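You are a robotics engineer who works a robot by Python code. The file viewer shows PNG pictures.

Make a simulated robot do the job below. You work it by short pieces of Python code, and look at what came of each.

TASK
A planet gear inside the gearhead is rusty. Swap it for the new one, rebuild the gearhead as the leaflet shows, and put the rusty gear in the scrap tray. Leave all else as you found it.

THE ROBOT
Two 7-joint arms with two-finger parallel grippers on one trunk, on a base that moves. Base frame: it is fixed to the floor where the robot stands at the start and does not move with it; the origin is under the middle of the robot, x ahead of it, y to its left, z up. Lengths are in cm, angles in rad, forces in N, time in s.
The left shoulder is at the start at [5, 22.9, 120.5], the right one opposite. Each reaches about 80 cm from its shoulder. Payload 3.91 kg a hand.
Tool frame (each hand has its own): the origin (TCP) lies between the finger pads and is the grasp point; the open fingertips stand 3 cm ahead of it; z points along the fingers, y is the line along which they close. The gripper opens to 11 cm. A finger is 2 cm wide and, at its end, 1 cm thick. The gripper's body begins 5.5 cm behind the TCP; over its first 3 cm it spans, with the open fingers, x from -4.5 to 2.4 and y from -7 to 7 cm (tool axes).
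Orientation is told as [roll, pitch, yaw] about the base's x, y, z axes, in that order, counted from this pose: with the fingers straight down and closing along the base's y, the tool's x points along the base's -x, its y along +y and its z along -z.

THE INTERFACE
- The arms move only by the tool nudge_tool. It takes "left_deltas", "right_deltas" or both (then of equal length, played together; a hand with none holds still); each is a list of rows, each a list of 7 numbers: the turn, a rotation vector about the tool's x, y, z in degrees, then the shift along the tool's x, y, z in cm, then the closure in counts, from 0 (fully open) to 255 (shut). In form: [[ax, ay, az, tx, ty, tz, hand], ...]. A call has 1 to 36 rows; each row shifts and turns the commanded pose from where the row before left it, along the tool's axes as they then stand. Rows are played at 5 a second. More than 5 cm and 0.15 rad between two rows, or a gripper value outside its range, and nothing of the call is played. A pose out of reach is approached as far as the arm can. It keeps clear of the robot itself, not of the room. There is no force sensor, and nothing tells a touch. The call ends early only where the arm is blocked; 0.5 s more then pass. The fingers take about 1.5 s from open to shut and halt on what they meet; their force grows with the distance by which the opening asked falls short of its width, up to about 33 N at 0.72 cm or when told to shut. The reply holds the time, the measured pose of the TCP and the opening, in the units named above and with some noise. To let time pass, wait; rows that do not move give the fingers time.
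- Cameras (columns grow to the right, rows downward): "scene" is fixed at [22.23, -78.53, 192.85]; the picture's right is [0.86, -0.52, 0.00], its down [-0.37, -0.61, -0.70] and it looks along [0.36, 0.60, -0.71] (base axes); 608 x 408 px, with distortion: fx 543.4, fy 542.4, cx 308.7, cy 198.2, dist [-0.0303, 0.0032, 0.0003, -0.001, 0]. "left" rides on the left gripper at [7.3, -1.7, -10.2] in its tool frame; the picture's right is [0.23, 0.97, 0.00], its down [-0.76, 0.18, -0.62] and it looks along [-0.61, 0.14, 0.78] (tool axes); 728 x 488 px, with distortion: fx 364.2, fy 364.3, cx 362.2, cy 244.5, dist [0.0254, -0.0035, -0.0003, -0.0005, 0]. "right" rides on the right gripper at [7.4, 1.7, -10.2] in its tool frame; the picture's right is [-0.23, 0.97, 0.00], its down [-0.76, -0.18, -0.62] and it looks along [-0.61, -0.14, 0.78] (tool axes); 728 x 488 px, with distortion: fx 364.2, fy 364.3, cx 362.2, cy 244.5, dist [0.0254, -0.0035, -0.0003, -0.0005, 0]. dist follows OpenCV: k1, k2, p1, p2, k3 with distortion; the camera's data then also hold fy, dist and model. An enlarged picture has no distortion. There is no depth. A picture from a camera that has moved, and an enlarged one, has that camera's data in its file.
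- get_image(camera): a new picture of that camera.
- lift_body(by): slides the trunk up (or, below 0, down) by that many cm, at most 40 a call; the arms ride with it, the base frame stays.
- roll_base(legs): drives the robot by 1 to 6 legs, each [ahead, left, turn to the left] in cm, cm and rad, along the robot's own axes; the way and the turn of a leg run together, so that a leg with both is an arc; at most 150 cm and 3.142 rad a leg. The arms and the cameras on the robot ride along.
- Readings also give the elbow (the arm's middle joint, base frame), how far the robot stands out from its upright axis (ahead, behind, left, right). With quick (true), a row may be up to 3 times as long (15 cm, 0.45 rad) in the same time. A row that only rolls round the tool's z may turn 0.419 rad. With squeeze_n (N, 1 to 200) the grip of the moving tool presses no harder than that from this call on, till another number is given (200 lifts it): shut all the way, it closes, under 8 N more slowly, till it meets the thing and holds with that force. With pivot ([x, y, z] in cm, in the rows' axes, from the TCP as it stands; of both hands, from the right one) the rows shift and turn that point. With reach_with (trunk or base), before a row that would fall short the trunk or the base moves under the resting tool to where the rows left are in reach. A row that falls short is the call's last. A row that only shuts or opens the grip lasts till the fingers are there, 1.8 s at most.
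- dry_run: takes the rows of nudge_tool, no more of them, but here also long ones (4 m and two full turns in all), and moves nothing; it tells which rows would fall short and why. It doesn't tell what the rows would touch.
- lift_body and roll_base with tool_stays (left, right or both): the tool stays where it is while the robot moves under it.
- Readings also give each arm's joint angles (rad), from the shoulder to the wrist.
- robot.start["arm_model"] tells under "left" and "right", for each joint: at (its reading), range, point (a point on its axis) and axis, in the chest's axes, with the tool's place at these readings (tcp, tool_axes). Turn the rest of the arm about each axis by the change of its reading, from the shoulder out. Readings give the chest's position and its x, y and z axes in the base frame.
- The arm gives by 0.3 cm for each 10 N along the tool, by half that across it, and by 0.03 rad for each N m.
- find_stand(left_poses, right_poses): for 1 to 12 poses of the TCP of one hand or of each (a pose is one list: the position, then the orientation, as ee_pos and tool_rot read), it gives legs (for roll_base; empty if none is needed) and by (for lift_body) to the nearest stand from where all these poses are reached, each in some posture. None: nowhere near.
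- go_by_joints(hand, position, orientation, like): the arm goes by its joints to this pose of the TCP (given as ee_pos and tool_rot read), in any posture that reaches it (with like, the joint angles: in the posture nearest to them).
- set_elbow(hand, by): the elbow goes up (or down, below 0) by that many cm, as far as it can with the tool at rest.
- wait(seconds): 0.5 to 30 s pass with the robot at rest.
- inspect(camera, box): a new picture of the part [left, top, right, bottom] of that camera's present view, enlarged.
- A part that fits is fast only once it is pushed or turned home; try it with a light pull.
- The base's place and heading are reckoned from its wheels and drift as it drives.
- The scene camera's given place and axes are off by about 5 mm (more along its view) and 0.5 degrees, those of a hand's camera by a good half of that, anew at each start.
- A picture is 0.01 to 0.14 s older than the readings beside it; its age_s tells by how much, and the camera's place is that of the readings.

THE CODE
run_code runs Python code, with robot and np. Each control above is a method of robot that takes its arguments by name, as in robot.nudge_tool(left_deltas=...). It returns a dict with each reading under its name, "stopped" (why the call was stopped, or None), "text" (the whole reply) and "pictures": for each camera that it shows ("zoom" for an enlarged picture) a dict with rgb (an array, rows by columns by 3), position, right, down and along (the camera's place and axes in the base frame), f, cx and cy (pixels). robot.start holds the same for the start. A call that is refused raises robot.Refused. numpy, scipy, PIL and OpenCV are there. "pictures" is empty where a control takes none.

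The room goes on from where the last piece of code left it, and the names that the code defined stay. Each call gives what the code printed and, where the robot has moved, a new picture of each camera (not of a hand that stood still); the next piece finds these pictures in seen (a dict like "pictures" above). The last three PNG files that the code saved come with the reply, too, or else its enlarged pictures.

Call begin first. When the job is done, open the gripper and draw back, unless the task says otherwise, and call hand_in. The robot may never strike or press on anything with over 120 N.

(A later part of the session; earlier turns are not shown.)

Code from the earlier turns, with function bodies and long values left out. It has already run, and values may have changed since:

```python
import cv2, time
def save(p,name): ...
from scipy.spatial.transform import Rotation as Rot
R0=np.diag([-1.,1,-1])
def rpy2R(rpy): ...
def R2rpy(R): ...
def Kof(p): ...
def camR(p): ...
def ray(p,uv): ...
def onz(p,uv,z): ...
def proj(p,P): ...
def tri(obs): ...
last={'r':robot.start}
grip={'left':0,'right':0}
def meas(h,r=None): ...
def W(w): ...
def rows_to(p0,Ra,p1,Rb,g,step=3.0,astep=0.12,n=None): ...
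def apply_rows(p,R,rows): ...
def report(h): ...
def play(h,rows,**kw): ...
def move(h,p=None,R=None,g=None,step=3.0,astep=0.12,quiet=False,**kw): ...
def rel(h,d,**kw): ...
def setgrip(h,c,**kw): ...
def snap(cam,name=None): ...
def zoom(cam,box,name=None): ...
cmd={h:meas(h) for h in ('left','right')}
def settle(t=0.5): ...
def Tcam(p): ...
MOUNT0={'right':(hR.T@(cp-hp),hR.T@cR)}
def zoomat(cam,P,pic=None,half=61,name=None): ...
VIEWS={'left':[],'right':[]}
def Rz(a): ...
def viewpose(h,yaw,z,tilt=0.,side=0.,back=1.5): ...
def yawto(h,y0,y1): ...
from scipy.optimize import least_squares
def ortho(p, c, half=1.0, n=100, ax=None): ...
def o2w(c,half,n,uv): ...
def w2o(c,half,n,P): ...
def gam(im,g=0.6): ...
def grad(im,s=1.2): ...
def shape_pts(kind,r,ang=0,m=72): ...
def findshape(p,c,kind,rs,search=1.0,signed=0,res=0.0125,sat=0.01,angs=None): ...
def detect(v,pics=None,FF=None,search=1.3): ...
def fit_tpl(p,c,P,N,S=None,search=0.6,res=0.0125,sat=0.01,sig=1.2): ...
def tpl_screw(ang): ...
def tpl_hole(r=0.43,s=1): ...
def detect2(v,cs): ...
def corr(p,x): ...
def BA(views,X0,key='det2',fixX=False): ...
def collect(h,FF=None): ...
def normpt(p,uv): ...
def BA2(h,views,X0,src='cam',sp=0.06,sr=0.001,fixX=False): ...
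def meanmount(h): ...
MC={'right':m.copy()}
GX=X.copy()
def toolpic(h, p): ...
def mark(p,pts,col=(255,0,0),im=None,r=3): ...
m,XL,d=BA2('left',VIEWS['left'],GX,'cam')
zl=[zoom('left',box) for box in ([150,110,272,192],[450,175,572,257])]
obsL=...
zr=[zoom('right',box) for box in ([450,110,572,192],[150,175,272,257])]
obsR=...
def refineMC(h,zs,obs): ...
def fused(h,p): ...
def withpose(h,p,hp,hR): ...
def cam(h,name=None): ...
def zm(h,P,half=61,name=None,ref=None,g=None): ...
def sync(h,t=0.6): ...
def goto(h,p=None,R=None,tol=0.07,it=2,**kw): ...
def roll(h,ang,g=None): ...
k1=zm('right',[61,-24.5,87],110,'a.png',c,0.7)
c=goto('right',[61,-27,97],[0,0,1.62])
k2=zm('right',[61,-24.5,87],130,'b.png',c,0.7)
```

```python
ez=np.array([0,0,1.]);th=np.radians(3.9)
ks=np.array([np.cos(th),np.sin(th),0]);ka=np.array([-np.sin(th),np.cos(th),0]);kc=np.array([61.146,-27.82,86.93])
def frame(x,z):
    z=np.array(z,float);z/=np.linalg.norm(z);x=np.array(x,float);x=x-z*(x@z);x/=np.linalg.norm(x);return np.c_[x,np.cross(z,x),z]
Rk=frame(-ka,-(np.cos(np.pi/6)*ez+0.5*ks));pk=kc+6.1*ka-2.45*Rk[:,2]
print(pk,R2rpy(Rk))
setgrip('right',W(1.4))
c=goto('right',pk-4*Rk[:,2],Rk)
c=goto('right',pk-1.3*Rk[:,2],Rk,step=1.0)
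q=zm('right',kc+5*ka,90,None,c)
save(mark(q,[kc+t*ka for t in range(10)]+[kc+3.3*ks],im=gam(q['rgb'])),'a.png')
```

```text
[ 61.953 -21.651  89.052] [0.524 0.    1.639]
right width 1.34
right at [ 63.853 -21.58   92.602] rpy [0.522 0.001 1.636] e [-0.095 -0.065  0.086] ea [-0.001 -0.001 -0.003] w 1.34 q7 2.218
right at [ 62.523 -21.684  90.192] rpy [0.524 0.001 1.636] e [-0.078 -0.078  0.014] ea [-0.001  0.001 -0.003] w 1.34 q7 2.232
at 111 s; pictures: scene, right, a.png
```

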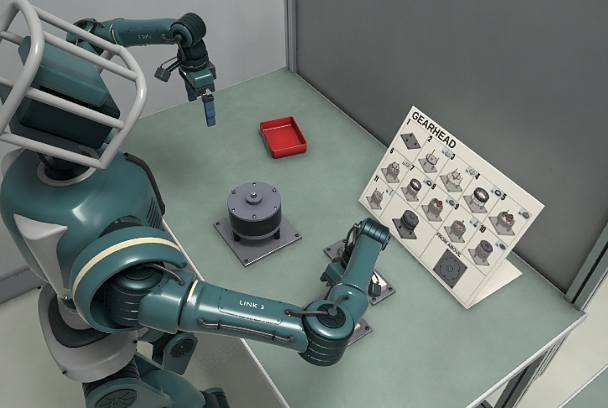

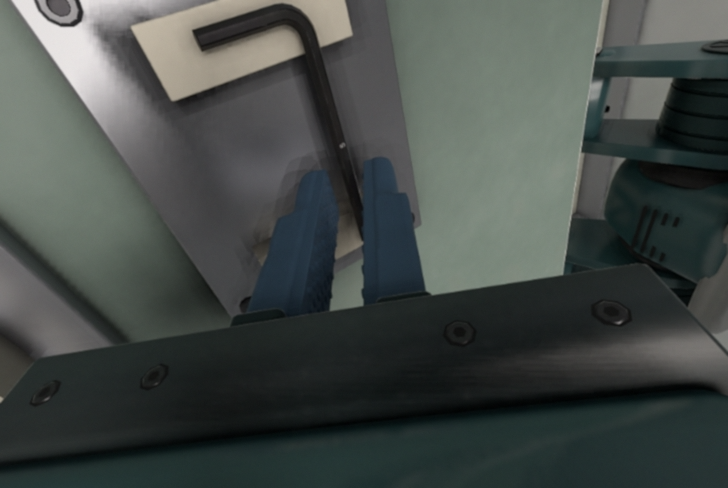

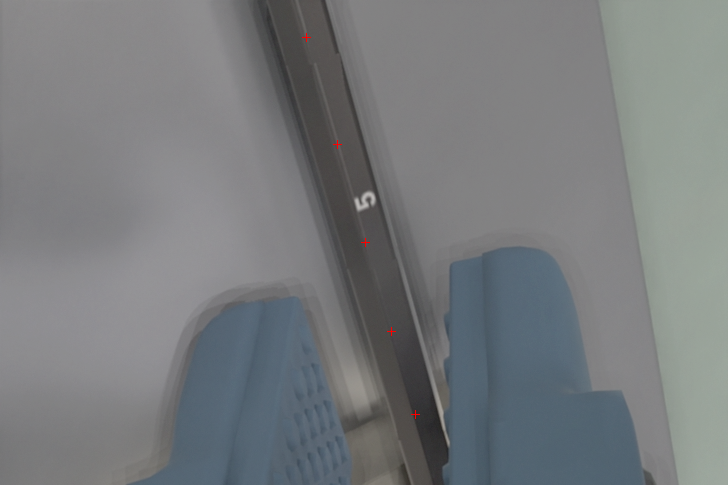

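```python
move('right',pk+[0.04,0.04,0.02],Rk,step=0.4);settle()
setgrip('right',255);settle()
c=cam('right');PICK_R=(c['hp'].copy(),c['hR'].copy(),cmd['right']);print(c['hp'],R2rpy(c['hR']))
q1=zm('right',kc+2*ka+ks,120,None,c)
rel('right',[0,0,1.0],step=0.4);rel('right',[0,0,5]);settle()
c=cam('right');T=lambda P:c['hp']+c['hR']@(PICK_R[1].T@(np.array(P)-PICK_R[0]))
q2=zm('right',T(kc+2*ka+ks),120,None,c)
pts=[kc+t*ka for t in range(10)]+[kc+3.3*ks,kc+2*ks]
save(np.hstack([mark(q1,pts,im=gam(q1['rgb'])),mark(q2,[T(P) for P in pts],im=gam(q2['rgb']))]),'a.png')
```

```text
right p [ 62.11 -21.58  89.04] rpy [0.523 0.    1.636] err [ 0.117  0.031 -0.032] aerr [ 0.    -0.001 -0.003] w 1.34 q [ 1.258  0.698 -1.581  1.408 -1.454  1.738  2.236]
right width 0.41
[ 62.01  -21.564  89.05 ] [0.523 0.    1.636]
right p [ 61.82 -21.52  90.09] rpy [0.523 0.    1.636] err [-0.173  0.091  0.018] aerr [ 0.    -0.001 -0.003] w 0.41 q [ 1.283  0.707 -1.597  1.428 -1.435  1.742  2.246]
right p [ 61.93 -21.47  95.1 ] rpy [0.521 0.001 1.636] err [-0.063  0.141  0.028] aerr [-0.001 -0.003 -0.003] w 0.41 q [ 1.36   0.742 -1.559  1.494 -1.379  1.829  2.293]
at 117 s; pictures: scene, right, a.png
```

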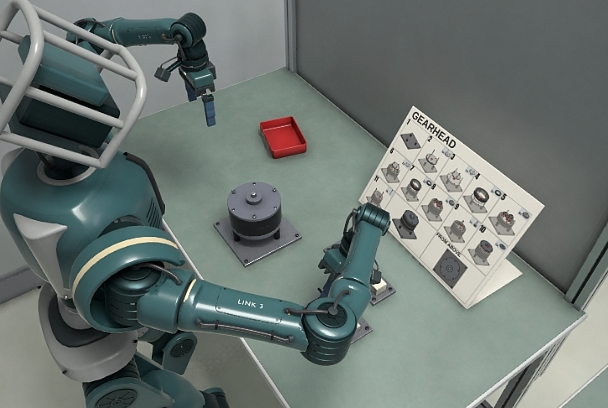

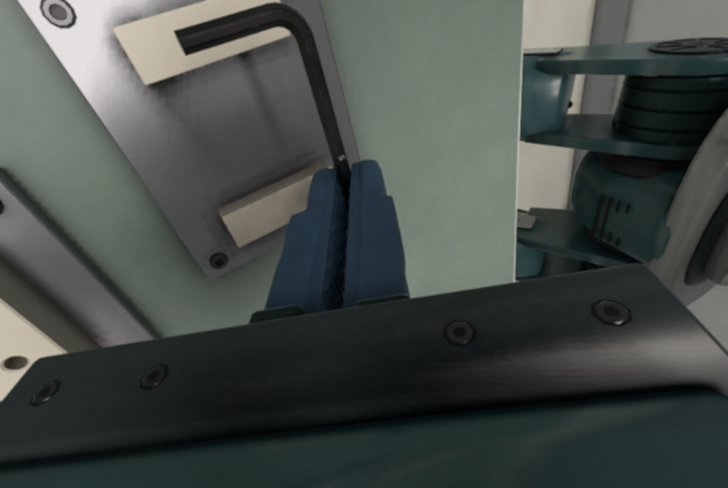

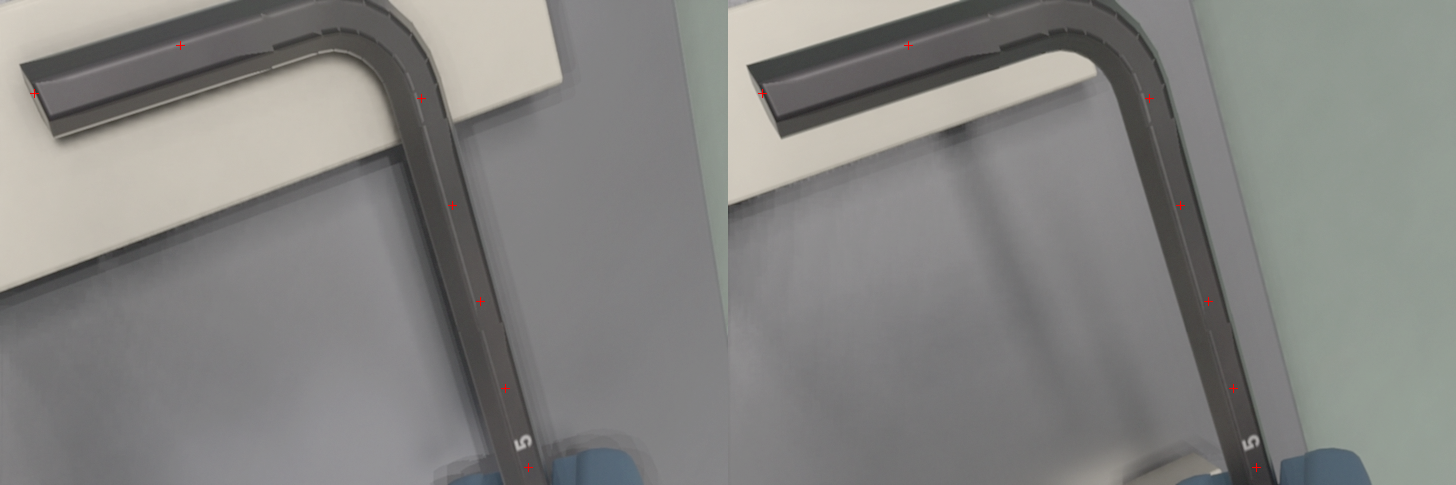

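```python
KR=(PICK_R[1].T@(kc-PICK_R[0]),PICK_R[1].T@ka,PICK_R[1].T@ks);print(KR)
move('right',[58,-22,108],[0,0,1.636]);roll('right',-(2*np.pi-1.636));report('right')
aH=np.array([1.,0,0]);sH=np.array([0,-np.sin(np.pi/3),-0.5]);cH=np.array([55.,0,113.])
RH=frame(-aH,[0,np.sin(np.pi/3),-0.5]);pH=cH-RH@np.array([6.1,0,2.45]);print(RH@KR[2],sH)
RL=frame(-aH,sH);pL=cH-RL@np.array([3.0,0,2.0])
print(robot.dry_run(right_deltas=[[float(x) for x in w] for w in rows_to(*cmd['right'],pH,RH,255)])['text'])
cr=goto('right',pH,RH)
setgrip('left',W(2.2))
cl=goto('left',pL-6*RL[:,2],RL)
```

```text
(array([6.186, 0.042, 2.474]), array([-1.   ,  0.002,  0.001]), array([-0.003, -0.866, -0.499]))
right p [ 58.03 -21.95 107.74] rpy [0.    0.005 1.638] err [ 0.03  0.05 -0.26] aerr [-0.005 -0.     0.002] w 0.41 q [ 1.573  1.054 -1.368  2.107 -1.468  1.749  2.571]
right p [ 57.94 -21.93 107.95] rpy [ 0.     0.    -0.008] err [-0.06  0.07 -0.05] aerr [-0.     0.    -0.008] w 0.41 q [ 1.482  1.045 -1.257  2.107 -1.487  1.798 -2.066]
[ 0.003 -0.866 -0.501] [ 0.    -0.866 -0.5  ]
every row is in reach
right at [ 61.153  -2.256 114.244] rpy [1.049 0.002 0.003] e [ 0.053 -0.135  0.019] ea [0.001 0.002 0.003] w 0.41 q7 -2.145
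left width 2.15
left at [ 57.973   6.856 116.949] rpy [-1.04  -0.004 -0.004] e [-0.027 -0.072 -0.051] ea [ 0.007 -0.004 -0.004] w 2.15 q7 -2.18
at 133 s; pictures: scene, right, left
```

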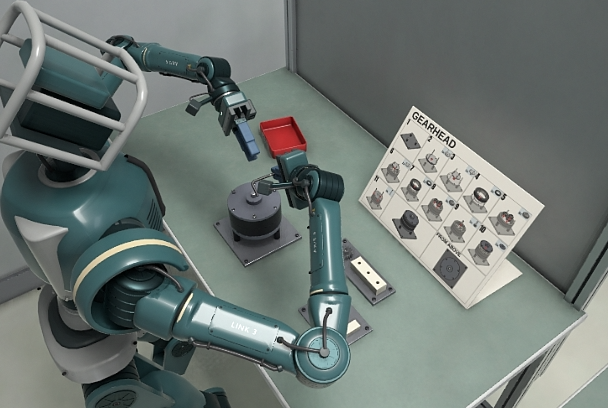

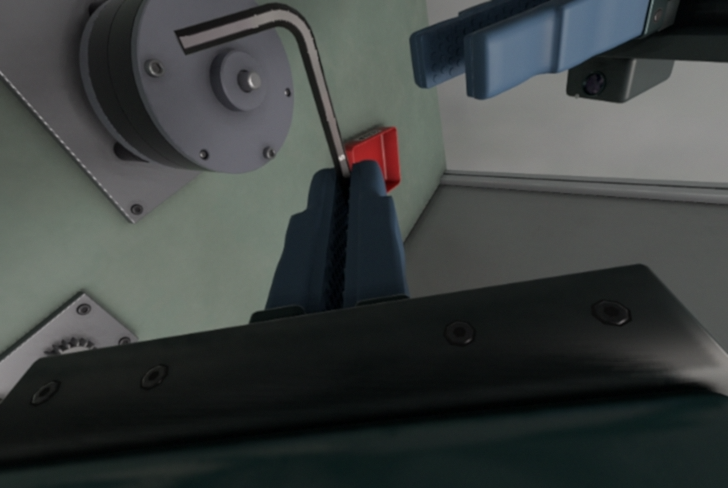

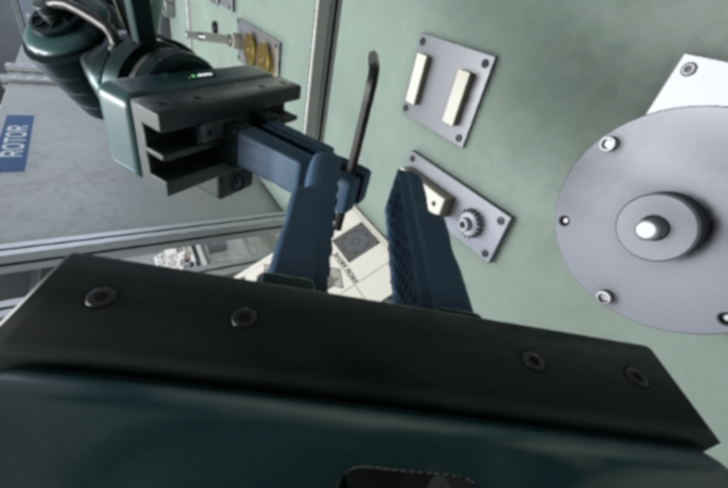

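```python
cl=goto('left',pL-1.8*RL[:,2],RL,step=1.0)
cr=cam('right')
def keypts(c,a,s): return [c+t*a for t in range(1,10)]+[c+3.3*s,c+2*s,c+1.2*s]
kw=(cr['hp']+cr['hR']@np.array([6.186,0.0,2.474]),cr['hR']@KR[1],cr['hR']@KR[2]);print(kw)
q1=zm('left',kw[0]+2*kw[1]+kw[2],130,None,cl);q2=zm('right',kw[0]+2*kw[1],150,None,cr)
fp=[cl['hp']+cl['hR']@np.array([sx*.97,sy*1.07,3]) for sx in (-1,1) for sy in (-1,1)]
save(np.hstack([mark(q1,keypts(*kw),im=gam(q1['rgb'])),mark(q2,keypts(*kw)+fp,im=gam(q2['rgb']))]),'a.png')
```

```text
left at [ 57.974   3.234 114.655] rpy [-1.053 -0.005  0.004] e [-0.026 -0.057 -0.245] ea [-0.006 -0.005  0.004] w 2.15 q7 -2.096
(array([ 54.954,  -0.121, 113.034]), array([1.   , 0.005, 0.   ]), array([ 0.005, -0.865, -0.502]))
at 138 s; pictures: scene, left, a.png
```

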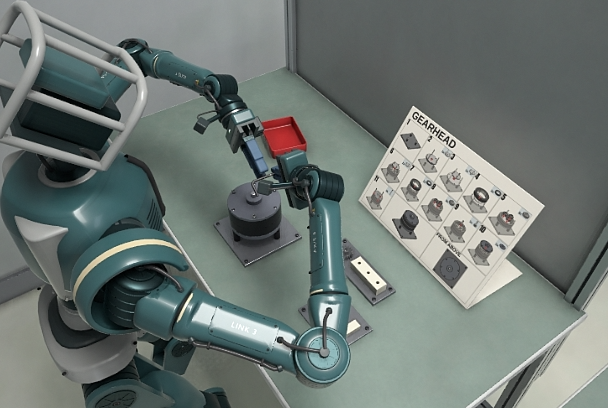

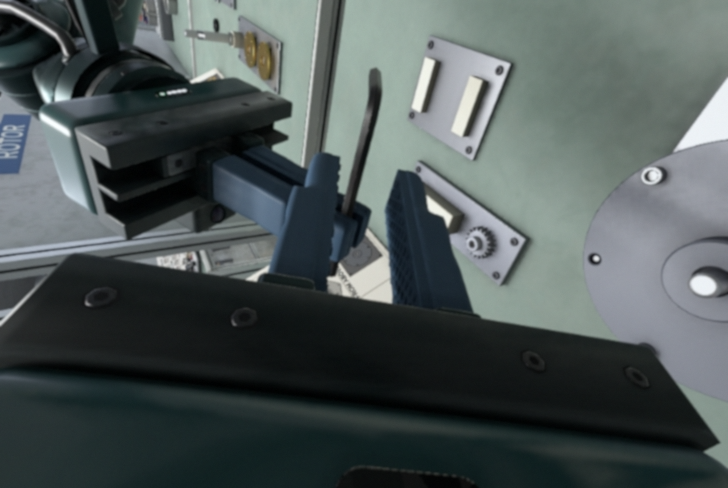

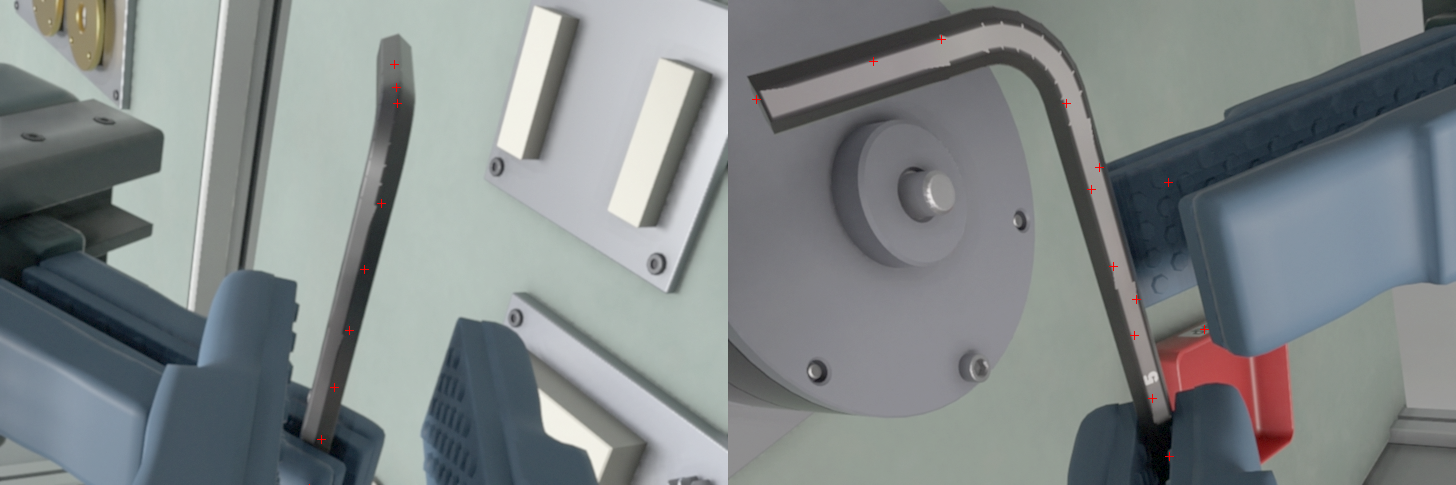

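```python
RL2=frame(-kw[1],kw[2]);pL2=kw[0]+[-0.05,0.03,0]-RL2@np.array([3.0,0,2.0])
cl=sync('left',0);cl=goto('left',pL2,RL2,step=0.6,it=1)
if cl is not None:
    setgrip('left',255);settle();cl=cam('left');cr=cam('right');HAND=dict(l=(cl['hp'],cl['hR']),r=(cr['hp'],cr['hR']));print(cl['hp'],cr['hp'])
    q2=zm('right',kw[0]+2*kw[1],150,'a.png',cr,0.7)
    if last['r']['left_gripper_width']>0.25:
        setgrip('right',W(2.0)); move('right',cmd['right'][0]-8*RH[:,2],step=1.5)
```

```text
left at [ 58.019   1.616 113.946] rpy [-1.049  0.002  0.004] e [ 0.124 -0.038 -0.092] ea [-0.003  0.003 -0.001] w 2.15 q7 -2.051
left width 0.39
[ 57.957   1.665 114.042] [ 60.993  -2.123 114.142]
right width 2.02
right p [ 61.14  -8.98 118.08] rpy [ 1.045  0.003 -0.001] err [ 0.04   0.07  -0.145] aerr [-0.002  0.003 -0.001] w 2.02 q [ 1.236  0.993 -0.909  1.96  -0.974  1.138 -2.239]
at 144 s; pictures: scene, right, left, a.png
```

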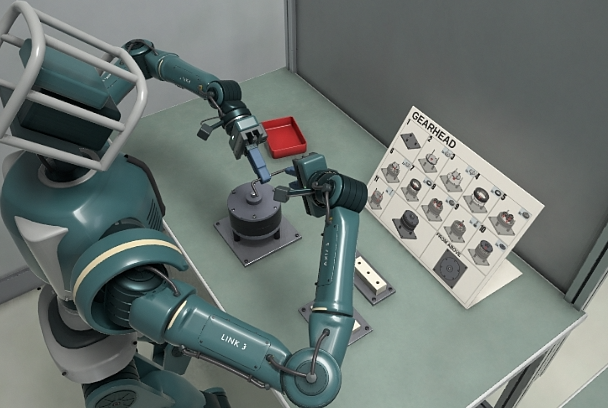

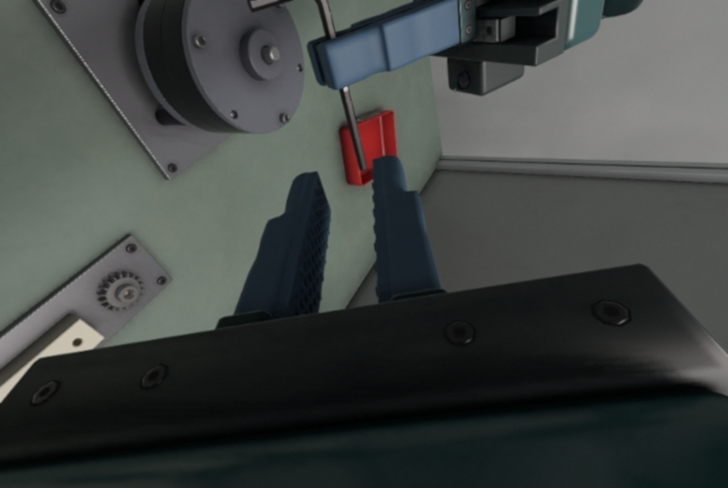

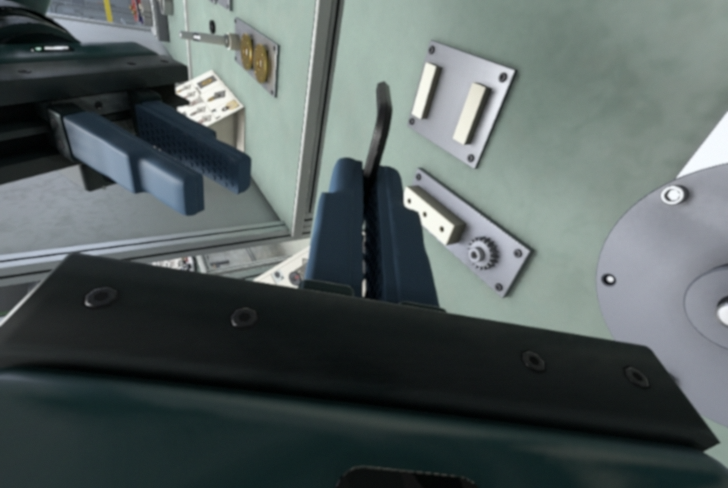

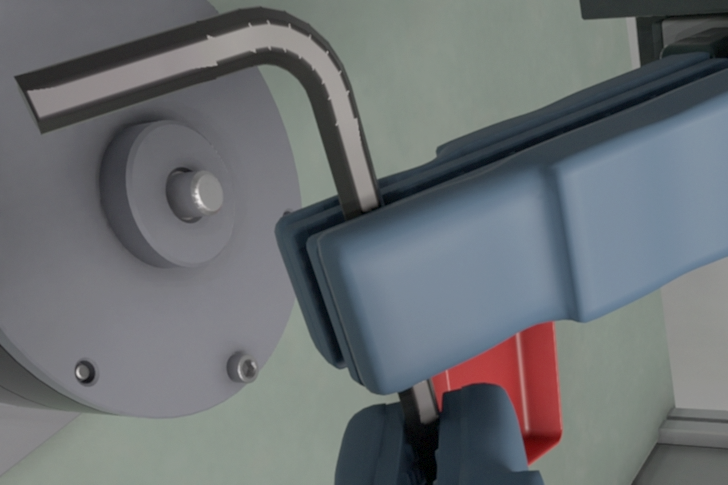

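```python
obs=[]
for v in VIEWS['right'][:7]:
    q=corr(v['z'][6],MC['right']);X,s=fit_tpl(q,[59.22,9.62,99.6],*tpl_hole(0.58,0),search=0.5);obs.append((q,proj(q,X)[0]))
print('shaft',*tri(obs))
setgrip('right',0)
Rside=frame([0,0,1],[0,np.cos(0.17),-np.sin(0.17)])
move('right',[59,-16,108],None);cr=goto('right',[58.5,-10,100],Rside)
OFFL=np.array([-0.12,0.105,0.06])
KT=np.array([3.0,0,5.3])
def Ryaw(deg): return Rz(np.radians(deg))@R0
def tipgo(h,P,R,T,**kw): return goto(h,np.array(P)-R@T,R,**kw)
cl=tipgo('left',GX[0]+OFFL+[0,0,6],Ryaw(10),KT)
cl=tipgo('left',GX[0]+OFFL+[0,0,1.0],Ryaw(10),KT,step=1.5)
cr=cam('right')
def keyw(c,KT=None):
    KT=globals()['KT'] if KT is None else KT
    t=c['hp']+c['hR']@KT;return t
def hexpts(c,R,r=0.2887): return [c+R@np.array([r*np.cos(a),r*np.sin(a),0]) for a in np.arange(6)*np.pi/3]
t=keyw(cl)
q1=zm('left',t,61,None,cl);q2=zm('right',t-[0,0,-1],80,None,cr)
save(np.hstack([mark(q1,hexpts(t,cl['hR'])+[GX[0]+OFFL],im=gam(q1['rgb']),r=1),mark(q2,hexpts(t-OFFL,cl['hR'])+[GX[0],t-OFFL+[0,0,3.3]],im=gam(q2['rgb']),r=1)]),'a.png')
```

```text
shaft [59.212  9.614 99.234] [0.034, 0.076, 0.033, 0.111, 0.114, 0.052, 0.085]
right width 11.0
right p [ 58.98 -16.01 107.82] rpy [1.046 0.    0.001] err [-0.02 -0.01 -0.18] aerr [-0.001 -0.     0.001] w 11.0 q [ 0.911  1.26  -0.927  2.011 -0.85   1.044 -2.672]
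right at [ 58.513 -10.032 100.023] rpy [-0.013  1.4   -1.584] e [ 0.013 -0.032  0.023] ea [-0.001  0.002 -0.   ] w 11.0 q7 -1.67
left at [ 59.511   4.924 108.869] rpy [ 0.    -0.002  0.174] e [ 0.004 -0.11  -0.032] ea [ 0.001 -0.002 -0.   ] w 0.39 q7 -1.59
left at [ 59.465   5.041 103.962] rpy [ 0.001 -0.003  0.174] e [-0.042  0.007  0.061] ea [ 0.001 -0.002 -0.001] w 0.39 q7 -1.562
at 161 s; pictures: scene, right, left, a.png
```

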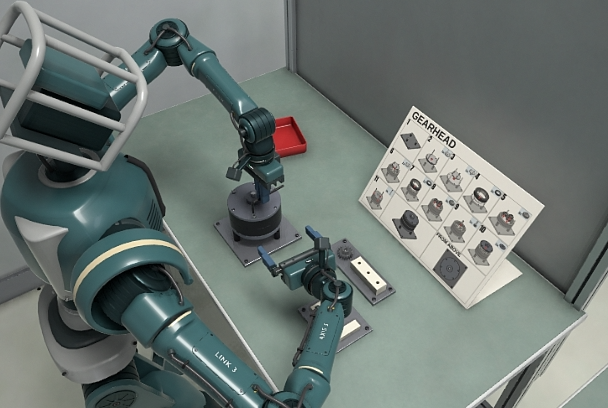

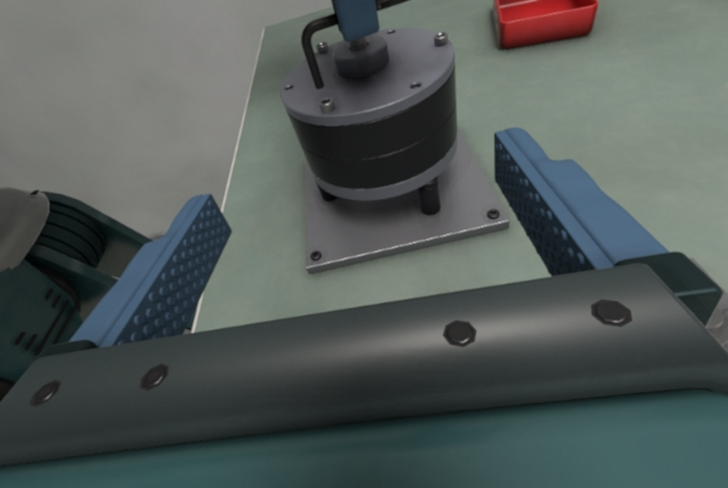

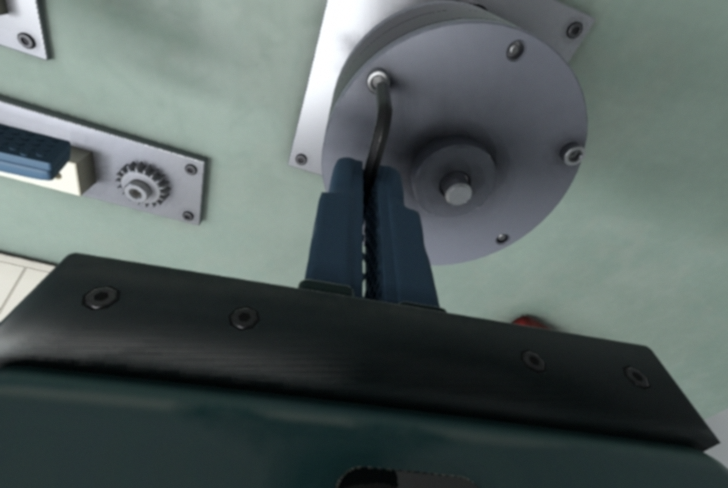

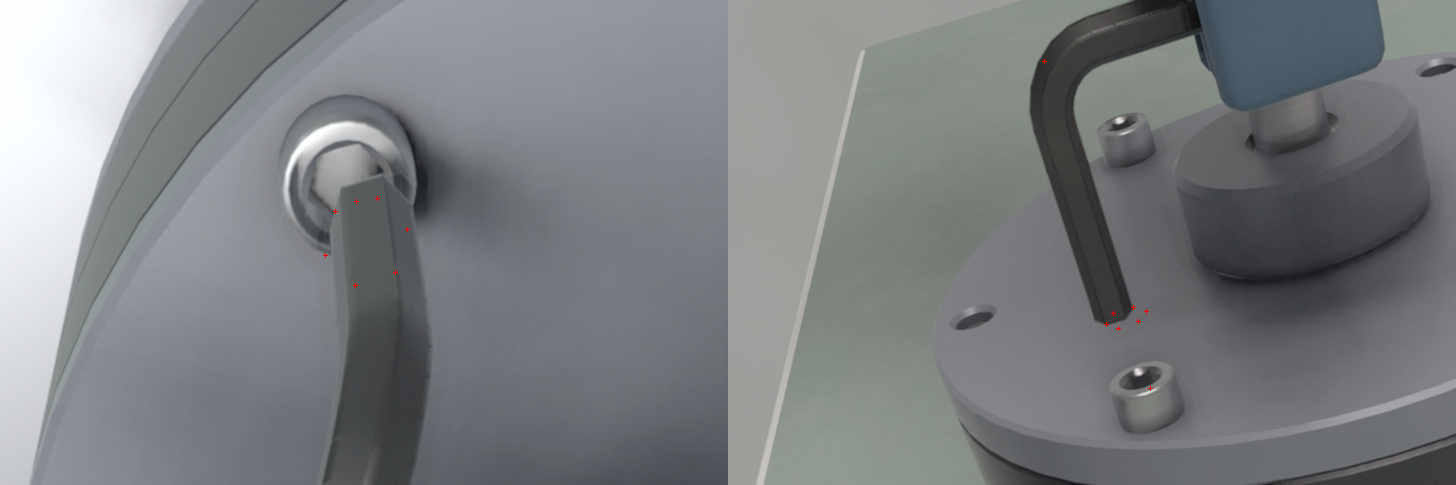

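```python
def crop(p,P,hw=110,s=3,g=0.7):
    u,v=proj(p,P)[0];q=dict(p);A=np.array([[s,0,-(u-hw)*s],[0,s,-(v-hw)*s]],float)
    q['rgb']=gam(cv2.warpAffine(p['rgb'],A,(2*hw*s,2*hw*s),flags=cv2.INTER_CUBIC),g)
    q['f']=p['f']*s;q['cx']=(p['cx']-(u-hw))*s;q['cy']=(p['cy']-(v-hw))*s
    if 'fy' in p: q['fy']=p['fy']*s
    return q
def poly(p,pts,col=(255,0,0),im=None,closed=True):
    im=p['rgb'].copy() if im is None else im
    cv2.polylines(im,[np.round(proj(p,pts)*16).astype('i4')],closed,col,1,cv2.LINE_AA,4);return im
def circ(c,r,R=np.eye(3),n=60): return [np.array(c)+R@np.array([r*np.cos(a),r*np.sin(a),0]) for a in np.arange(n)/n*2*np.pi]
def sock(c,deg,r=0.32): return hexpts(np.array(c),Rz(np.radians(deg+30)),r)
q2=zm('right',t,61,None,cr)
a=crop(q1,t);b=crop(q2,t-[0,0,0.5])
ia=poly(a,hexpts(t,cl['hR']));poly(a,sock(GX[0]+OFFL,40),(0,255,0),ia)
ib=poly(b,hexpts(t-OFFL,cl['hR']));poly(b,sock(GX[0],40),(0,255,0),ib)
save(np.hstack([ia,ib]),'a.png')
```

```text
at 161 s; pictures: a.png
```

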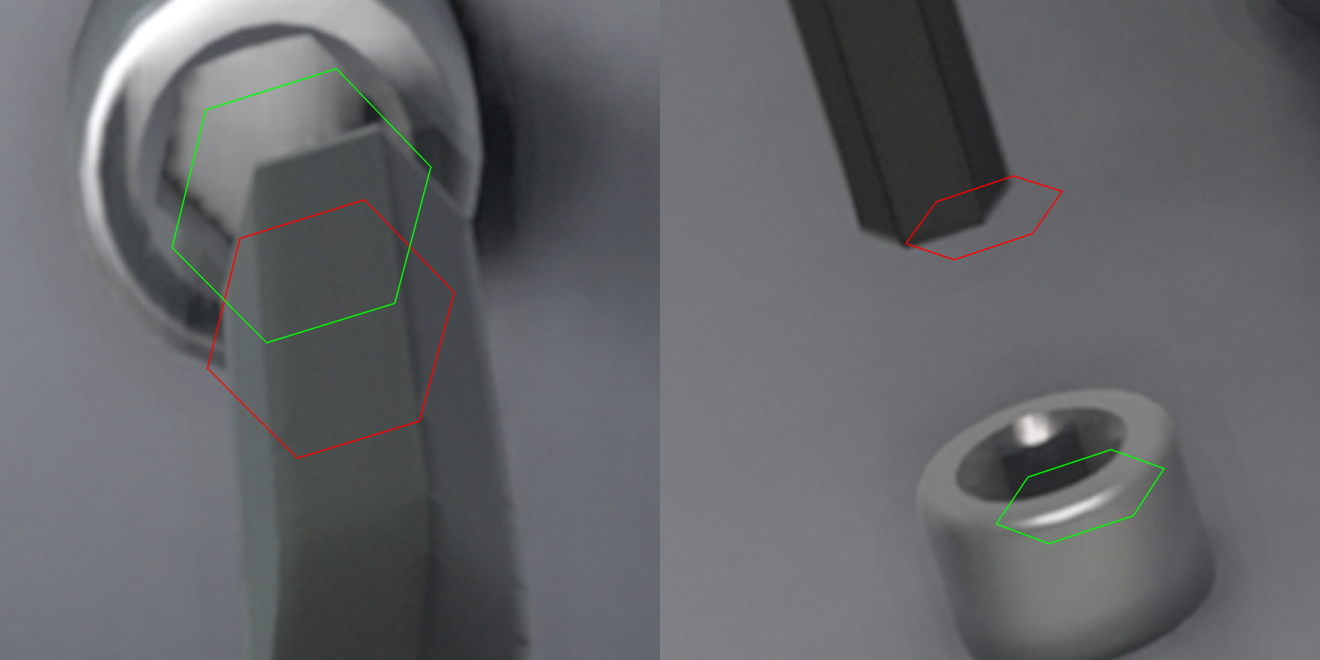

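```python
ut=proj(a,t)[0]+[17,-72];us=proj(a,GX[0]+OFFL)[0]+[-22,-42]
vt=proj(b,t-OFFL)[0]+[-48,-12];vs=proj(b,GX[0])[0]+[-40,-43]
Xt,e1=tri([(a,ut),(b,vt)]);Xs,e2=tri([(a,us),(b,vs)]);print(Xt,e1,Xs,e2,Xt-Xs)
# tip in the tool frame along the left camera ray
o,d=ray(a,ut);ot=cl['hR'].T@(o-cl['hp']);dt=cl['hR'].T@d
for z in (5.2,5.3,5.4,5.5): print(ot+dt*(z-ot[2])/dt[2])
print(cl['hR'].T@(Xt-cl['hp']))
# test of small moves
for dlt in ([0.05,0,0],[0.05,0,0],[0,0.05,0],[0,0.05,0],[-0.1,0,0],[0,-0.1,0]):
    rel('left',dlt,quiet=True);settle();c=cam('left');q=zm('left',GX[3]+OFFL,61,None,c);q0=withpose('left',q,cl['hp'],cl['hR'])
    X,s=fit_tpl(q0,GX[3]+OFFL,*tpl_hole(),search=0.5)
    print(dlt,'cmd',cmd['left'][0]-cl['hp'],'fused',c['hp']-cl['hp'],'visual',-(X-GX[3]-OFFL),s)
```

```text
[56.427  4.519 98.615] [0.051, 0.051] [56.521  4.428 97.7  ] [0.057, 0.057] [-0.095  0.091  0.915]
[ 3.184 -0.015  5.2  ]
[ 3.159 -0.004  5.3  ]
[3.133 0.008 5.4  ]
[3.108 0.019 5.5  ]
[3.097 0.008 5.339]
[0.05, 0, 0] cmd [ 0.092 -0.007 -0.061] fused [0.005 0.    0.   ] visual [ 0.092  0.071 -0.   ] 0.650924801826477
[0.05, 0, 0] cmd [ 0.142 -0.007 -0.061] fused [0.005 0.    0.   ] visual [ 0.092  0.075 -0.   ] 0.6481137871742249
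[0, 0.05, 0] cmd [ 0.142  0.043 -0.061] fused [0.115 0.103 0.01 ] visual [ 0.147  0.16  -0.   ] 0.6541637182235718
[0, 0.05, 0] cmd [ 0.142  0.093 -0.061] fused [ 0.111  0.082 -0.195] visual [ 0.142  0.115 -0.   ] 0.6626213788986206
[-0.1, 0, 0] cmd [ 0.042  0.093 -0.061] fused [ 0.048  0.155 -0.141] visual [ 0.06   0.204 -0.   ] 0.6420958638191223
[0, -0.1, 0] cmd [ 0.042 -0.007 -0.061] fused [ 0.08   0.067 -0.068] visual [ 0.009  0.115 -0.   ] 0.6566616892814636
at 166 s; pictures: scene, 391_zoom.png, 395_zoom.png, 399_zoom.png
```

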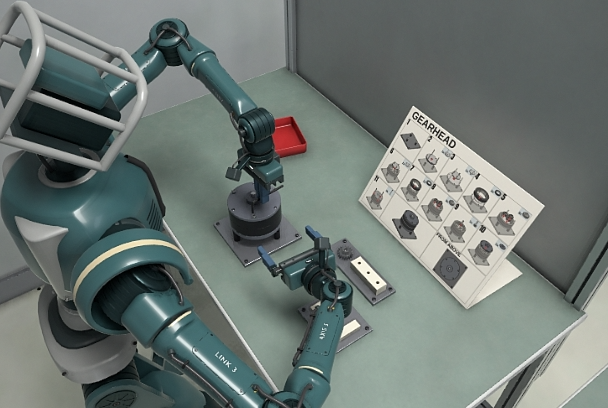

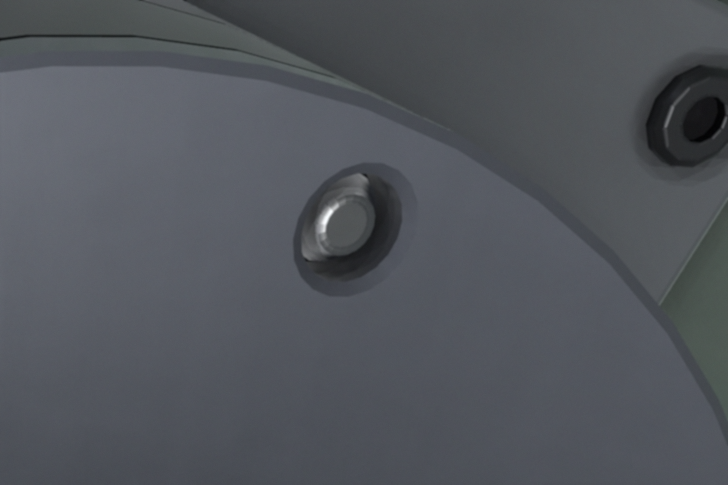

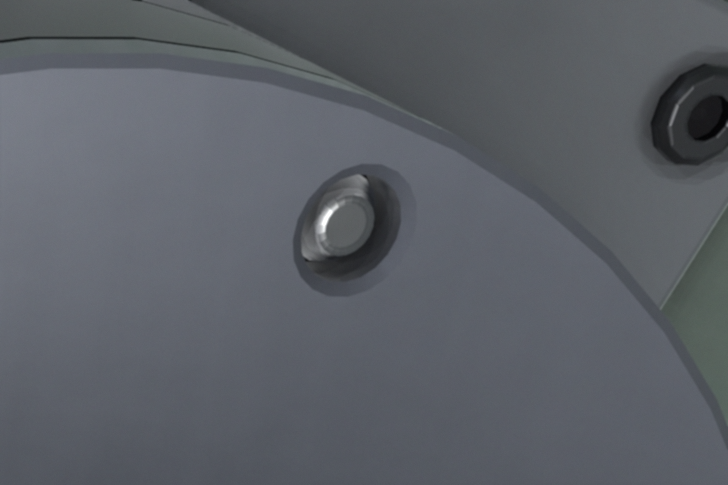

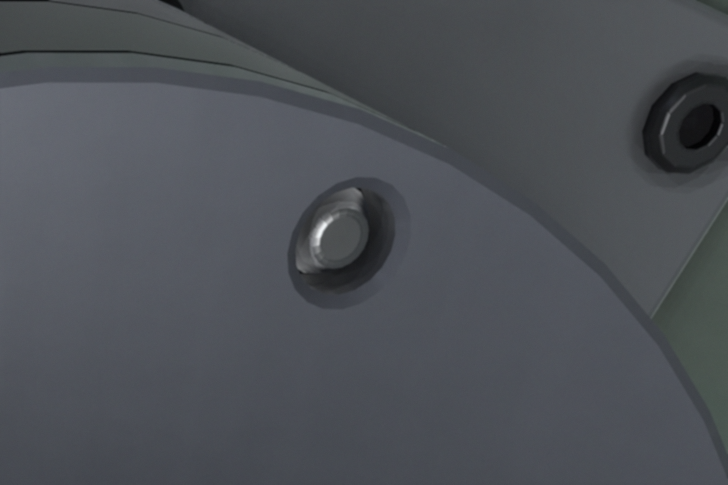

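```python
KT=np.array([3.14,0.0,5.36])
cen=GX.mean(0)[:2];ANG0=np.radians(3.85)
def bc(k,z): a=ANG0+k*np.pi/3;return np.array([cen[0]+5.8*np.cos(a),cen[1]+5.8*np.sin(a),z])
SCR=[bc(-2,97.54),bc(2,97.54),bc(0,97.54)];PIN=[bc(3,97.0),bc(1,97.0),bc(-1,97.0)]
print(np.array(SCR+PIN)-GX)
HEX=[40,40,40]
def feats_cover(): return [(SCR[i],tpl_screw(np.radians(HEX[i]))) for i in range(3) if HEX[i] is not None]+[(P,tpl_hole()) for P in PIN]
def shiftpic(q,hp,hR): return withpose(q['h'],q,hp,hR)
def reg(h,feats=None,half=None,ctr=None,minsc=0.5,search=0.4,verbose=True):
    c=cam(h);feats=feats or feats_cover()
    U=proj(c,[f[0] for f in feats]);ok=(U[:,0]>15)&(U[:,0]<713)&(U[:,1]>12)&(U[:,1]<320)
    lo=U[ok].min(0)-18;hi=U[ok].max(0)+18;lo=np.maximum(lo,0);hi=np.minimum(hi,[728,488])
    q=withpose(h,zoom(h,[lo[0],lo[1],hi[0],hi[1]]),c['hp'],c['hR'])
    obs=[];sc=[]
    for (P,T),o in zip(feats,ok):
        if not o: sc.append(None);continue
        X,s=fit_tpl(q,P,*T,search=search,res=0.016);sc.append(round(s,2))
        if s>minsc: obs.append((P,proj(q,X)[0],X-P))
    if len(obs)>=3:
        md=np.median([o[2] for o in obs],0);obs=[o for o in obs if np.linalg.norm(o[2]-md)<0.15]
    def res(x):
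        qq=shiftpic(q,c['hp']+x[:3],Rot.from_rotvec(x[3:]).as_matrix()@c['hR'])
        return np.r_[np.concatenate([(proj(qq,P)[0]-uv)/(q['f']*0.0006) for P,uv,_ in obs]),x[:3]/[0.2,0.2,0.1],x[3:]/0.002]
    o=least_squares(res,np.zeros(6),loss='soft_l1',x_scale=[1,1,1,.02,.02,.02]);x=o.x
    hp=c['hp']+x[:3];hR=Rot.from_rotvec(x[3:]).as_matrix()@c['hR']
    if verbose: print('  reg',h,'n',len(obs),sc,'shift',x[:3],'rms',res(x)[:-6].std().round(2))
    return shiftpic(c,hp,hR),shiftpic(q,hp,hR)
def servo(h,T,target,R=None,tol=0.035,ztol=0.1,it=6,gain=0.8,**kw):
    for i in range(it+1):
        settle(0.6);c,q=reg(h,verbose=(i==0),**kw);tip=c['hp']+c['hR']@T;e=tip-target
        ea=np.zeros(3) if R is None else Rot.from_matrix(R@c['hR'].T).as_rotvec()
        print('  err',e,'ea',ea)
        if (np.hypot(*e[:2])<tol and abs(e[2])<ztol) or i==it: break
        pc,Rc=cmd[h];Rn=Rot.from_rotvec(ea*(np.abs(ea)>0.006)).as_matrix()@Rc
        d=-e*gain;d[2]*=abs(e[2])>ztol*0.6
        move(h,pc+Rc@T+d-Rn@T,Rn,quiet=True,step=0.5)
    return c,e
def keyview(i,c=None,name='a.png',KT_=None):
    c=c or reg('left')[0];t=c['hp']+c['hR']@KT
    a=crop(zm('left',t,61,None,c),t,hw=100);ia=poly(a,hexpts(t,c['hR']));poly(a,circ(SCR[i],0.47),(0,255,0),ia)
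    cr=cam('right');b=crop(zm('right',SCR[i],61,None,cr),SCR[i]+[0,0,0.3],hw=100)
    save(np.hstack([ia,b['rgb']]),name)
c,e=servo('left',KT,SCR[0]+[0,0,0.33],Ryaw(10));keyview(0,c)
```

```text
[[-0.003  0.008 -0.001]
 [-0.001 -0.01   0.012]
 [-0.003  0.003  0.   ]
 [ 0.007  0.001  0.003]
 [ 0.002 -0.005 -0.005]
 [-0.001  0.003 -0.001]]
  reg left n 3 [0.53, 0.65, 0.12, 0.67, 0.49, 0.16] shift [ 0.09   0.026 -0.1  ] rms 5.46
  err [-0.118  0.165  0.56 ] ea [ 0.     0.001 -0.002]
  err [-0.037 -0.049  0.13 ] ea [0.    0.003 0.003]
  err [0.011 0.04  0.   ] ea [-0.001  0.002  0.003]
  err [ 0.014  0.043 -0.003] ea [-0.001  0.002  0.003]
  err [ 0.048 -0.09  -0.015] ea [-0.     0.003  0.003]
  err [-0.018 -0.037 -0.006] ea [-0.001  0.002  0.001]
  err [-0.021 -0.039 -0.009] ea [-0.001  0.002  0.001]
at 173 s; pictures: scene, left, a.png
```

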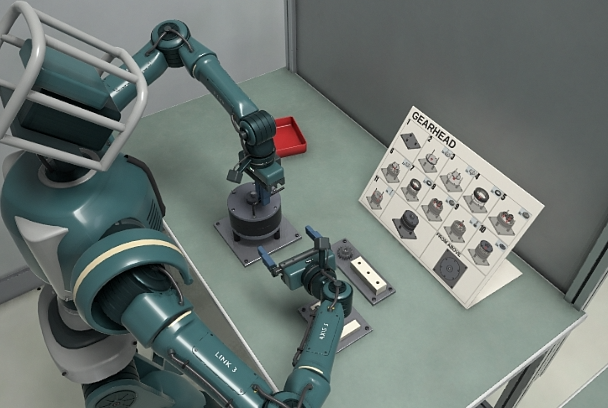

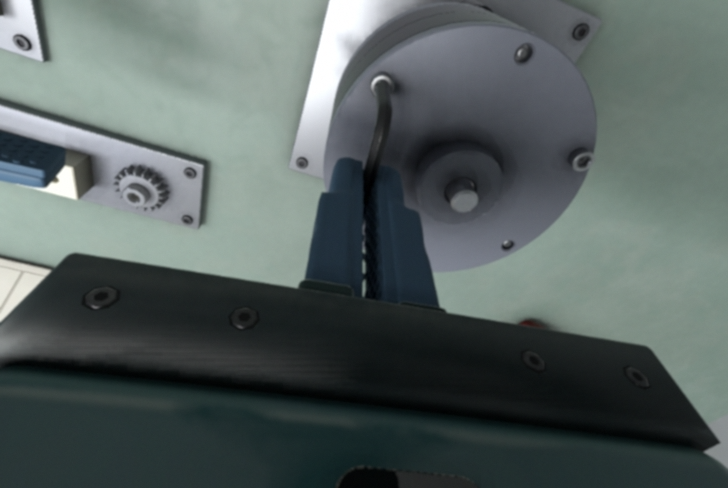

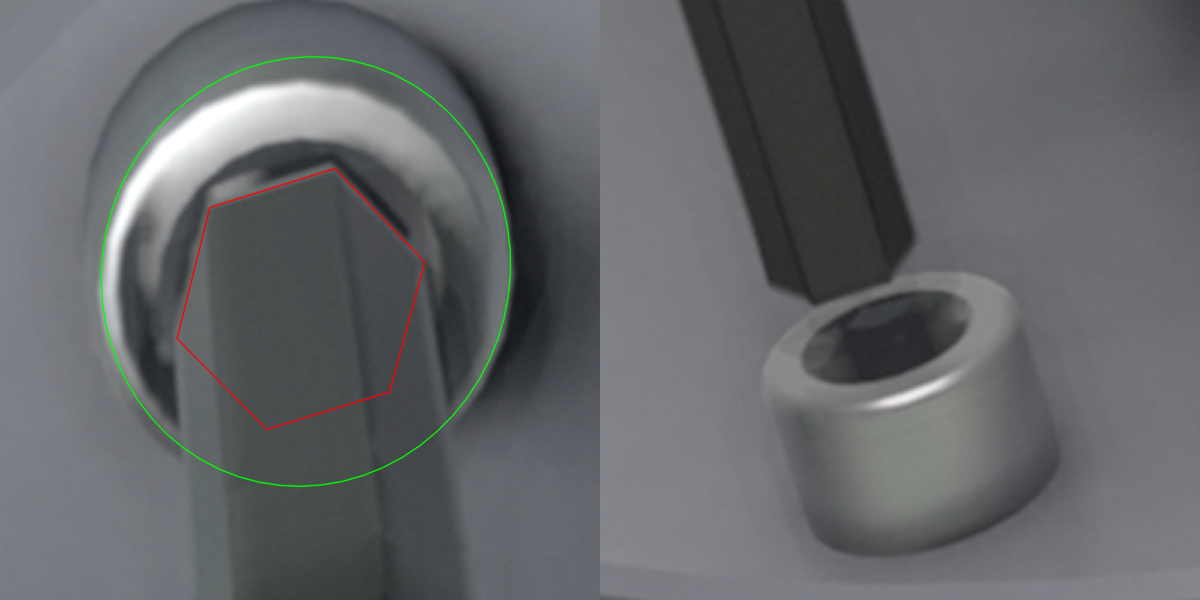

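```python
def path(h,pts,Rs=None,**kw):
    p,R=cmd[h];rows=[]
    for k,pn in enumerate(pts):
        Rn=R if Rs is None else Rs[k];rows+=rows_to(p,R,np.array(pn,float),Rn,grip[h]);p=np.array(pn,float);R=Rn
    return play(h,rows,**kw)
print(cmd['left'][0]+cmd['left'][1]@KT)
rel('left',[0.06,0.0,-0.2],step=0.1,quiet=True);settle();keyview(0,name='a.png')
rel('left',[0,0,-0.33],step=0.1,quiet=True);settle();c,q=reg('left');print(c['hp']+c['hR']@KT-SCR[0]);keyview(0,c,name='b.png')
```

```text
[56.494  4.431 97.989]
  reg left n 3 [0.55, 0.65, 0.12, 0.66, 0.49, 0.21] shift [ 0.132  0.012 -0.086] rms 0.25
  reg left n 3 [0.57, 0.65, 0.13, 0.66, 0.49, 0.18] shift [ 0.134  0.073 -0.072] rms 0.3
[ 0.002  0.038 -0.079]
at 176 s; pictures: scene, left, a.png, b.png
```

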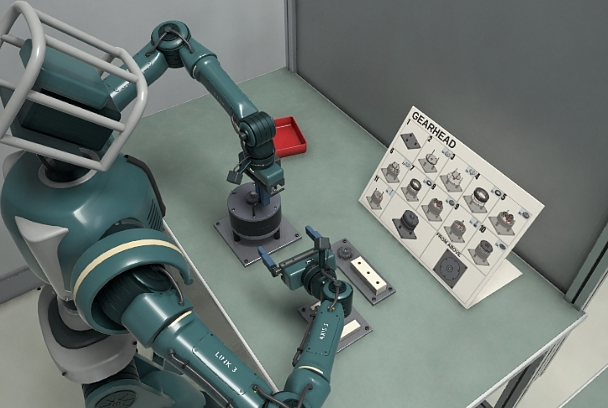

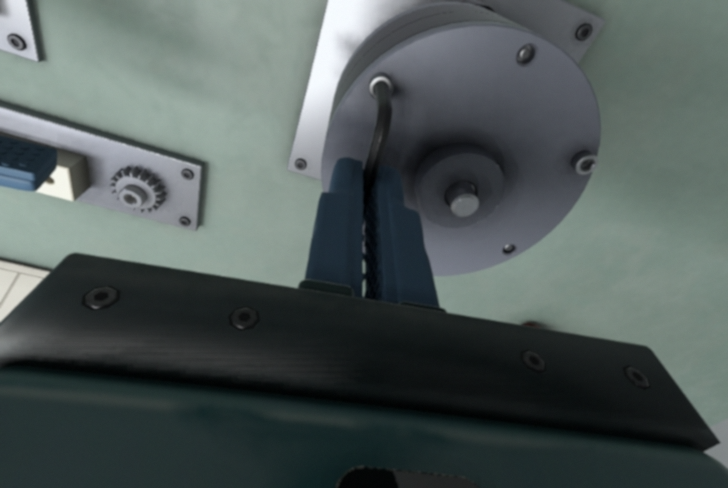

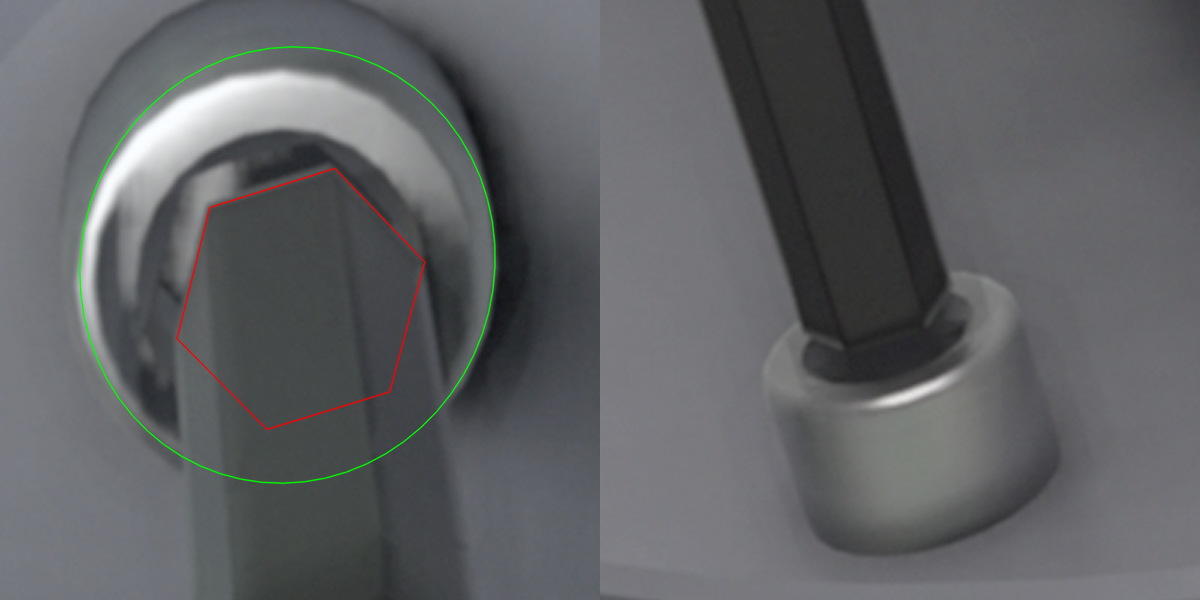

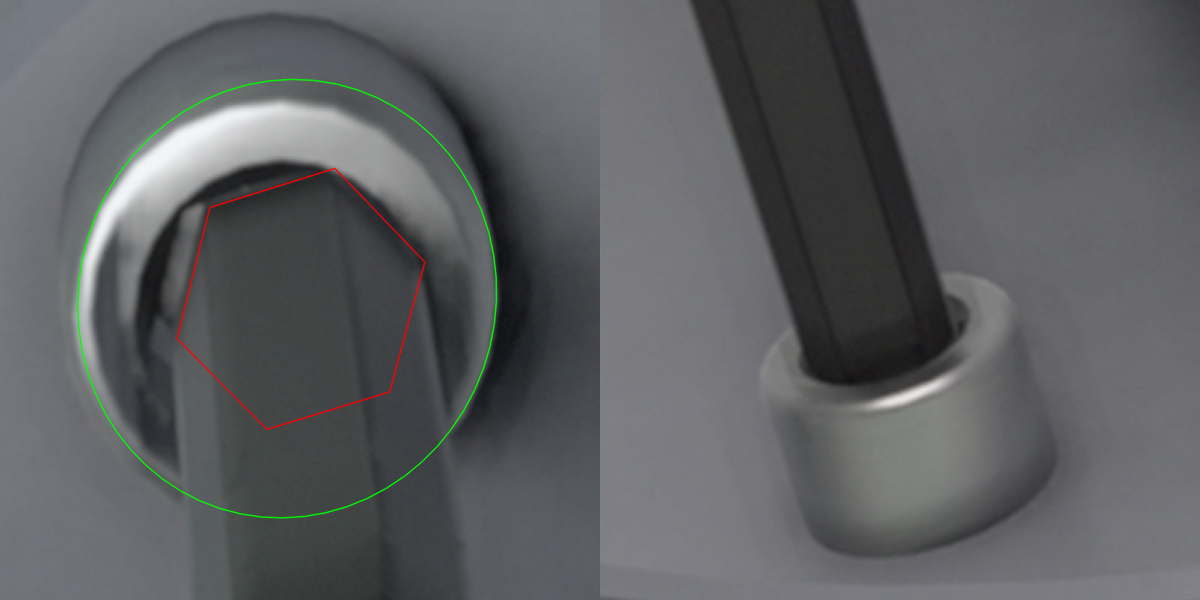

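```python
rel('left',[0,0,-0.25],step=0.1,quiet=True);settle();c,q=reg('left');print(c['hp']+c['hR']@KT-SCR[0]);keyview(0,c,name='a.png')
def turn(h,T,deg,dz=0,stepdeg=3.0):
    p,R=cmd[h];tip=p+R@T;n=max(1,int(np.ceil(abs(deg)/stepdeg)));Rs=[Rz(np.radians(deg*(k+1)/n))@R for k in range(n)]
    return path(h,[tip+[0,0,dz*(k+1)/n]-Rk_@T for k,Rk_ in enumerate(Rs)],Rs)
def yawdeg(R): return np.degrees(R2rpy(R)[2])
def keystate(i):
    settle();c=cam('left');print('  cmd yaw %.1f'%yawdeg(cmd['left'][1]),'yaw %.1f'%yawdeg(c['hR']),'rp',R2rpy(c['hR'])[:2],'tip',c['hp']+c['hR']@KT-OFFL-SCR[i],'w',last['r']['left_gripper_width']);return c
for k in range(4):
    turn('left',KT,5,stepdeg=2);c=keystate(0)
keyview(0,name='b.png')
```

```text
reg left n 3 [0.61, 0.64, 0.12, 0.65, 0.46, 0.17] shift [ 0.082  0.027 -0.013] rms 0.19
[ 0.012  0.032 -0.352]
  cmd yaw 15.0 yaw 14.9 rp [-0.001 -0.002] tip [-0.009 -0.028 -0.344] w 0.39
  cmd yaw 20.0 yaw 19.8 rp [-0.003 -0.002] tip [ 0.05  -0.088 -0.28 ] w 0.39
  cmd yaw 25.0 yaw 25.0 rp [-0.    -0.003] tip [-0.021 -0.2   -0.377] w 0.39
  cmd yaw 30.0 yaw 30.0 rp [-0.001 -0.005] tip [-0.077 -0.141 -0.337] w 0.39
  reg left n 4 [0.6, 0.62, 0.25, 0.66, 0.47, 0.67] shift [ 0.234  0.059 -0.103] rms 1.03
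at 183 s; pictures: scene, left, a.png, b.png
```

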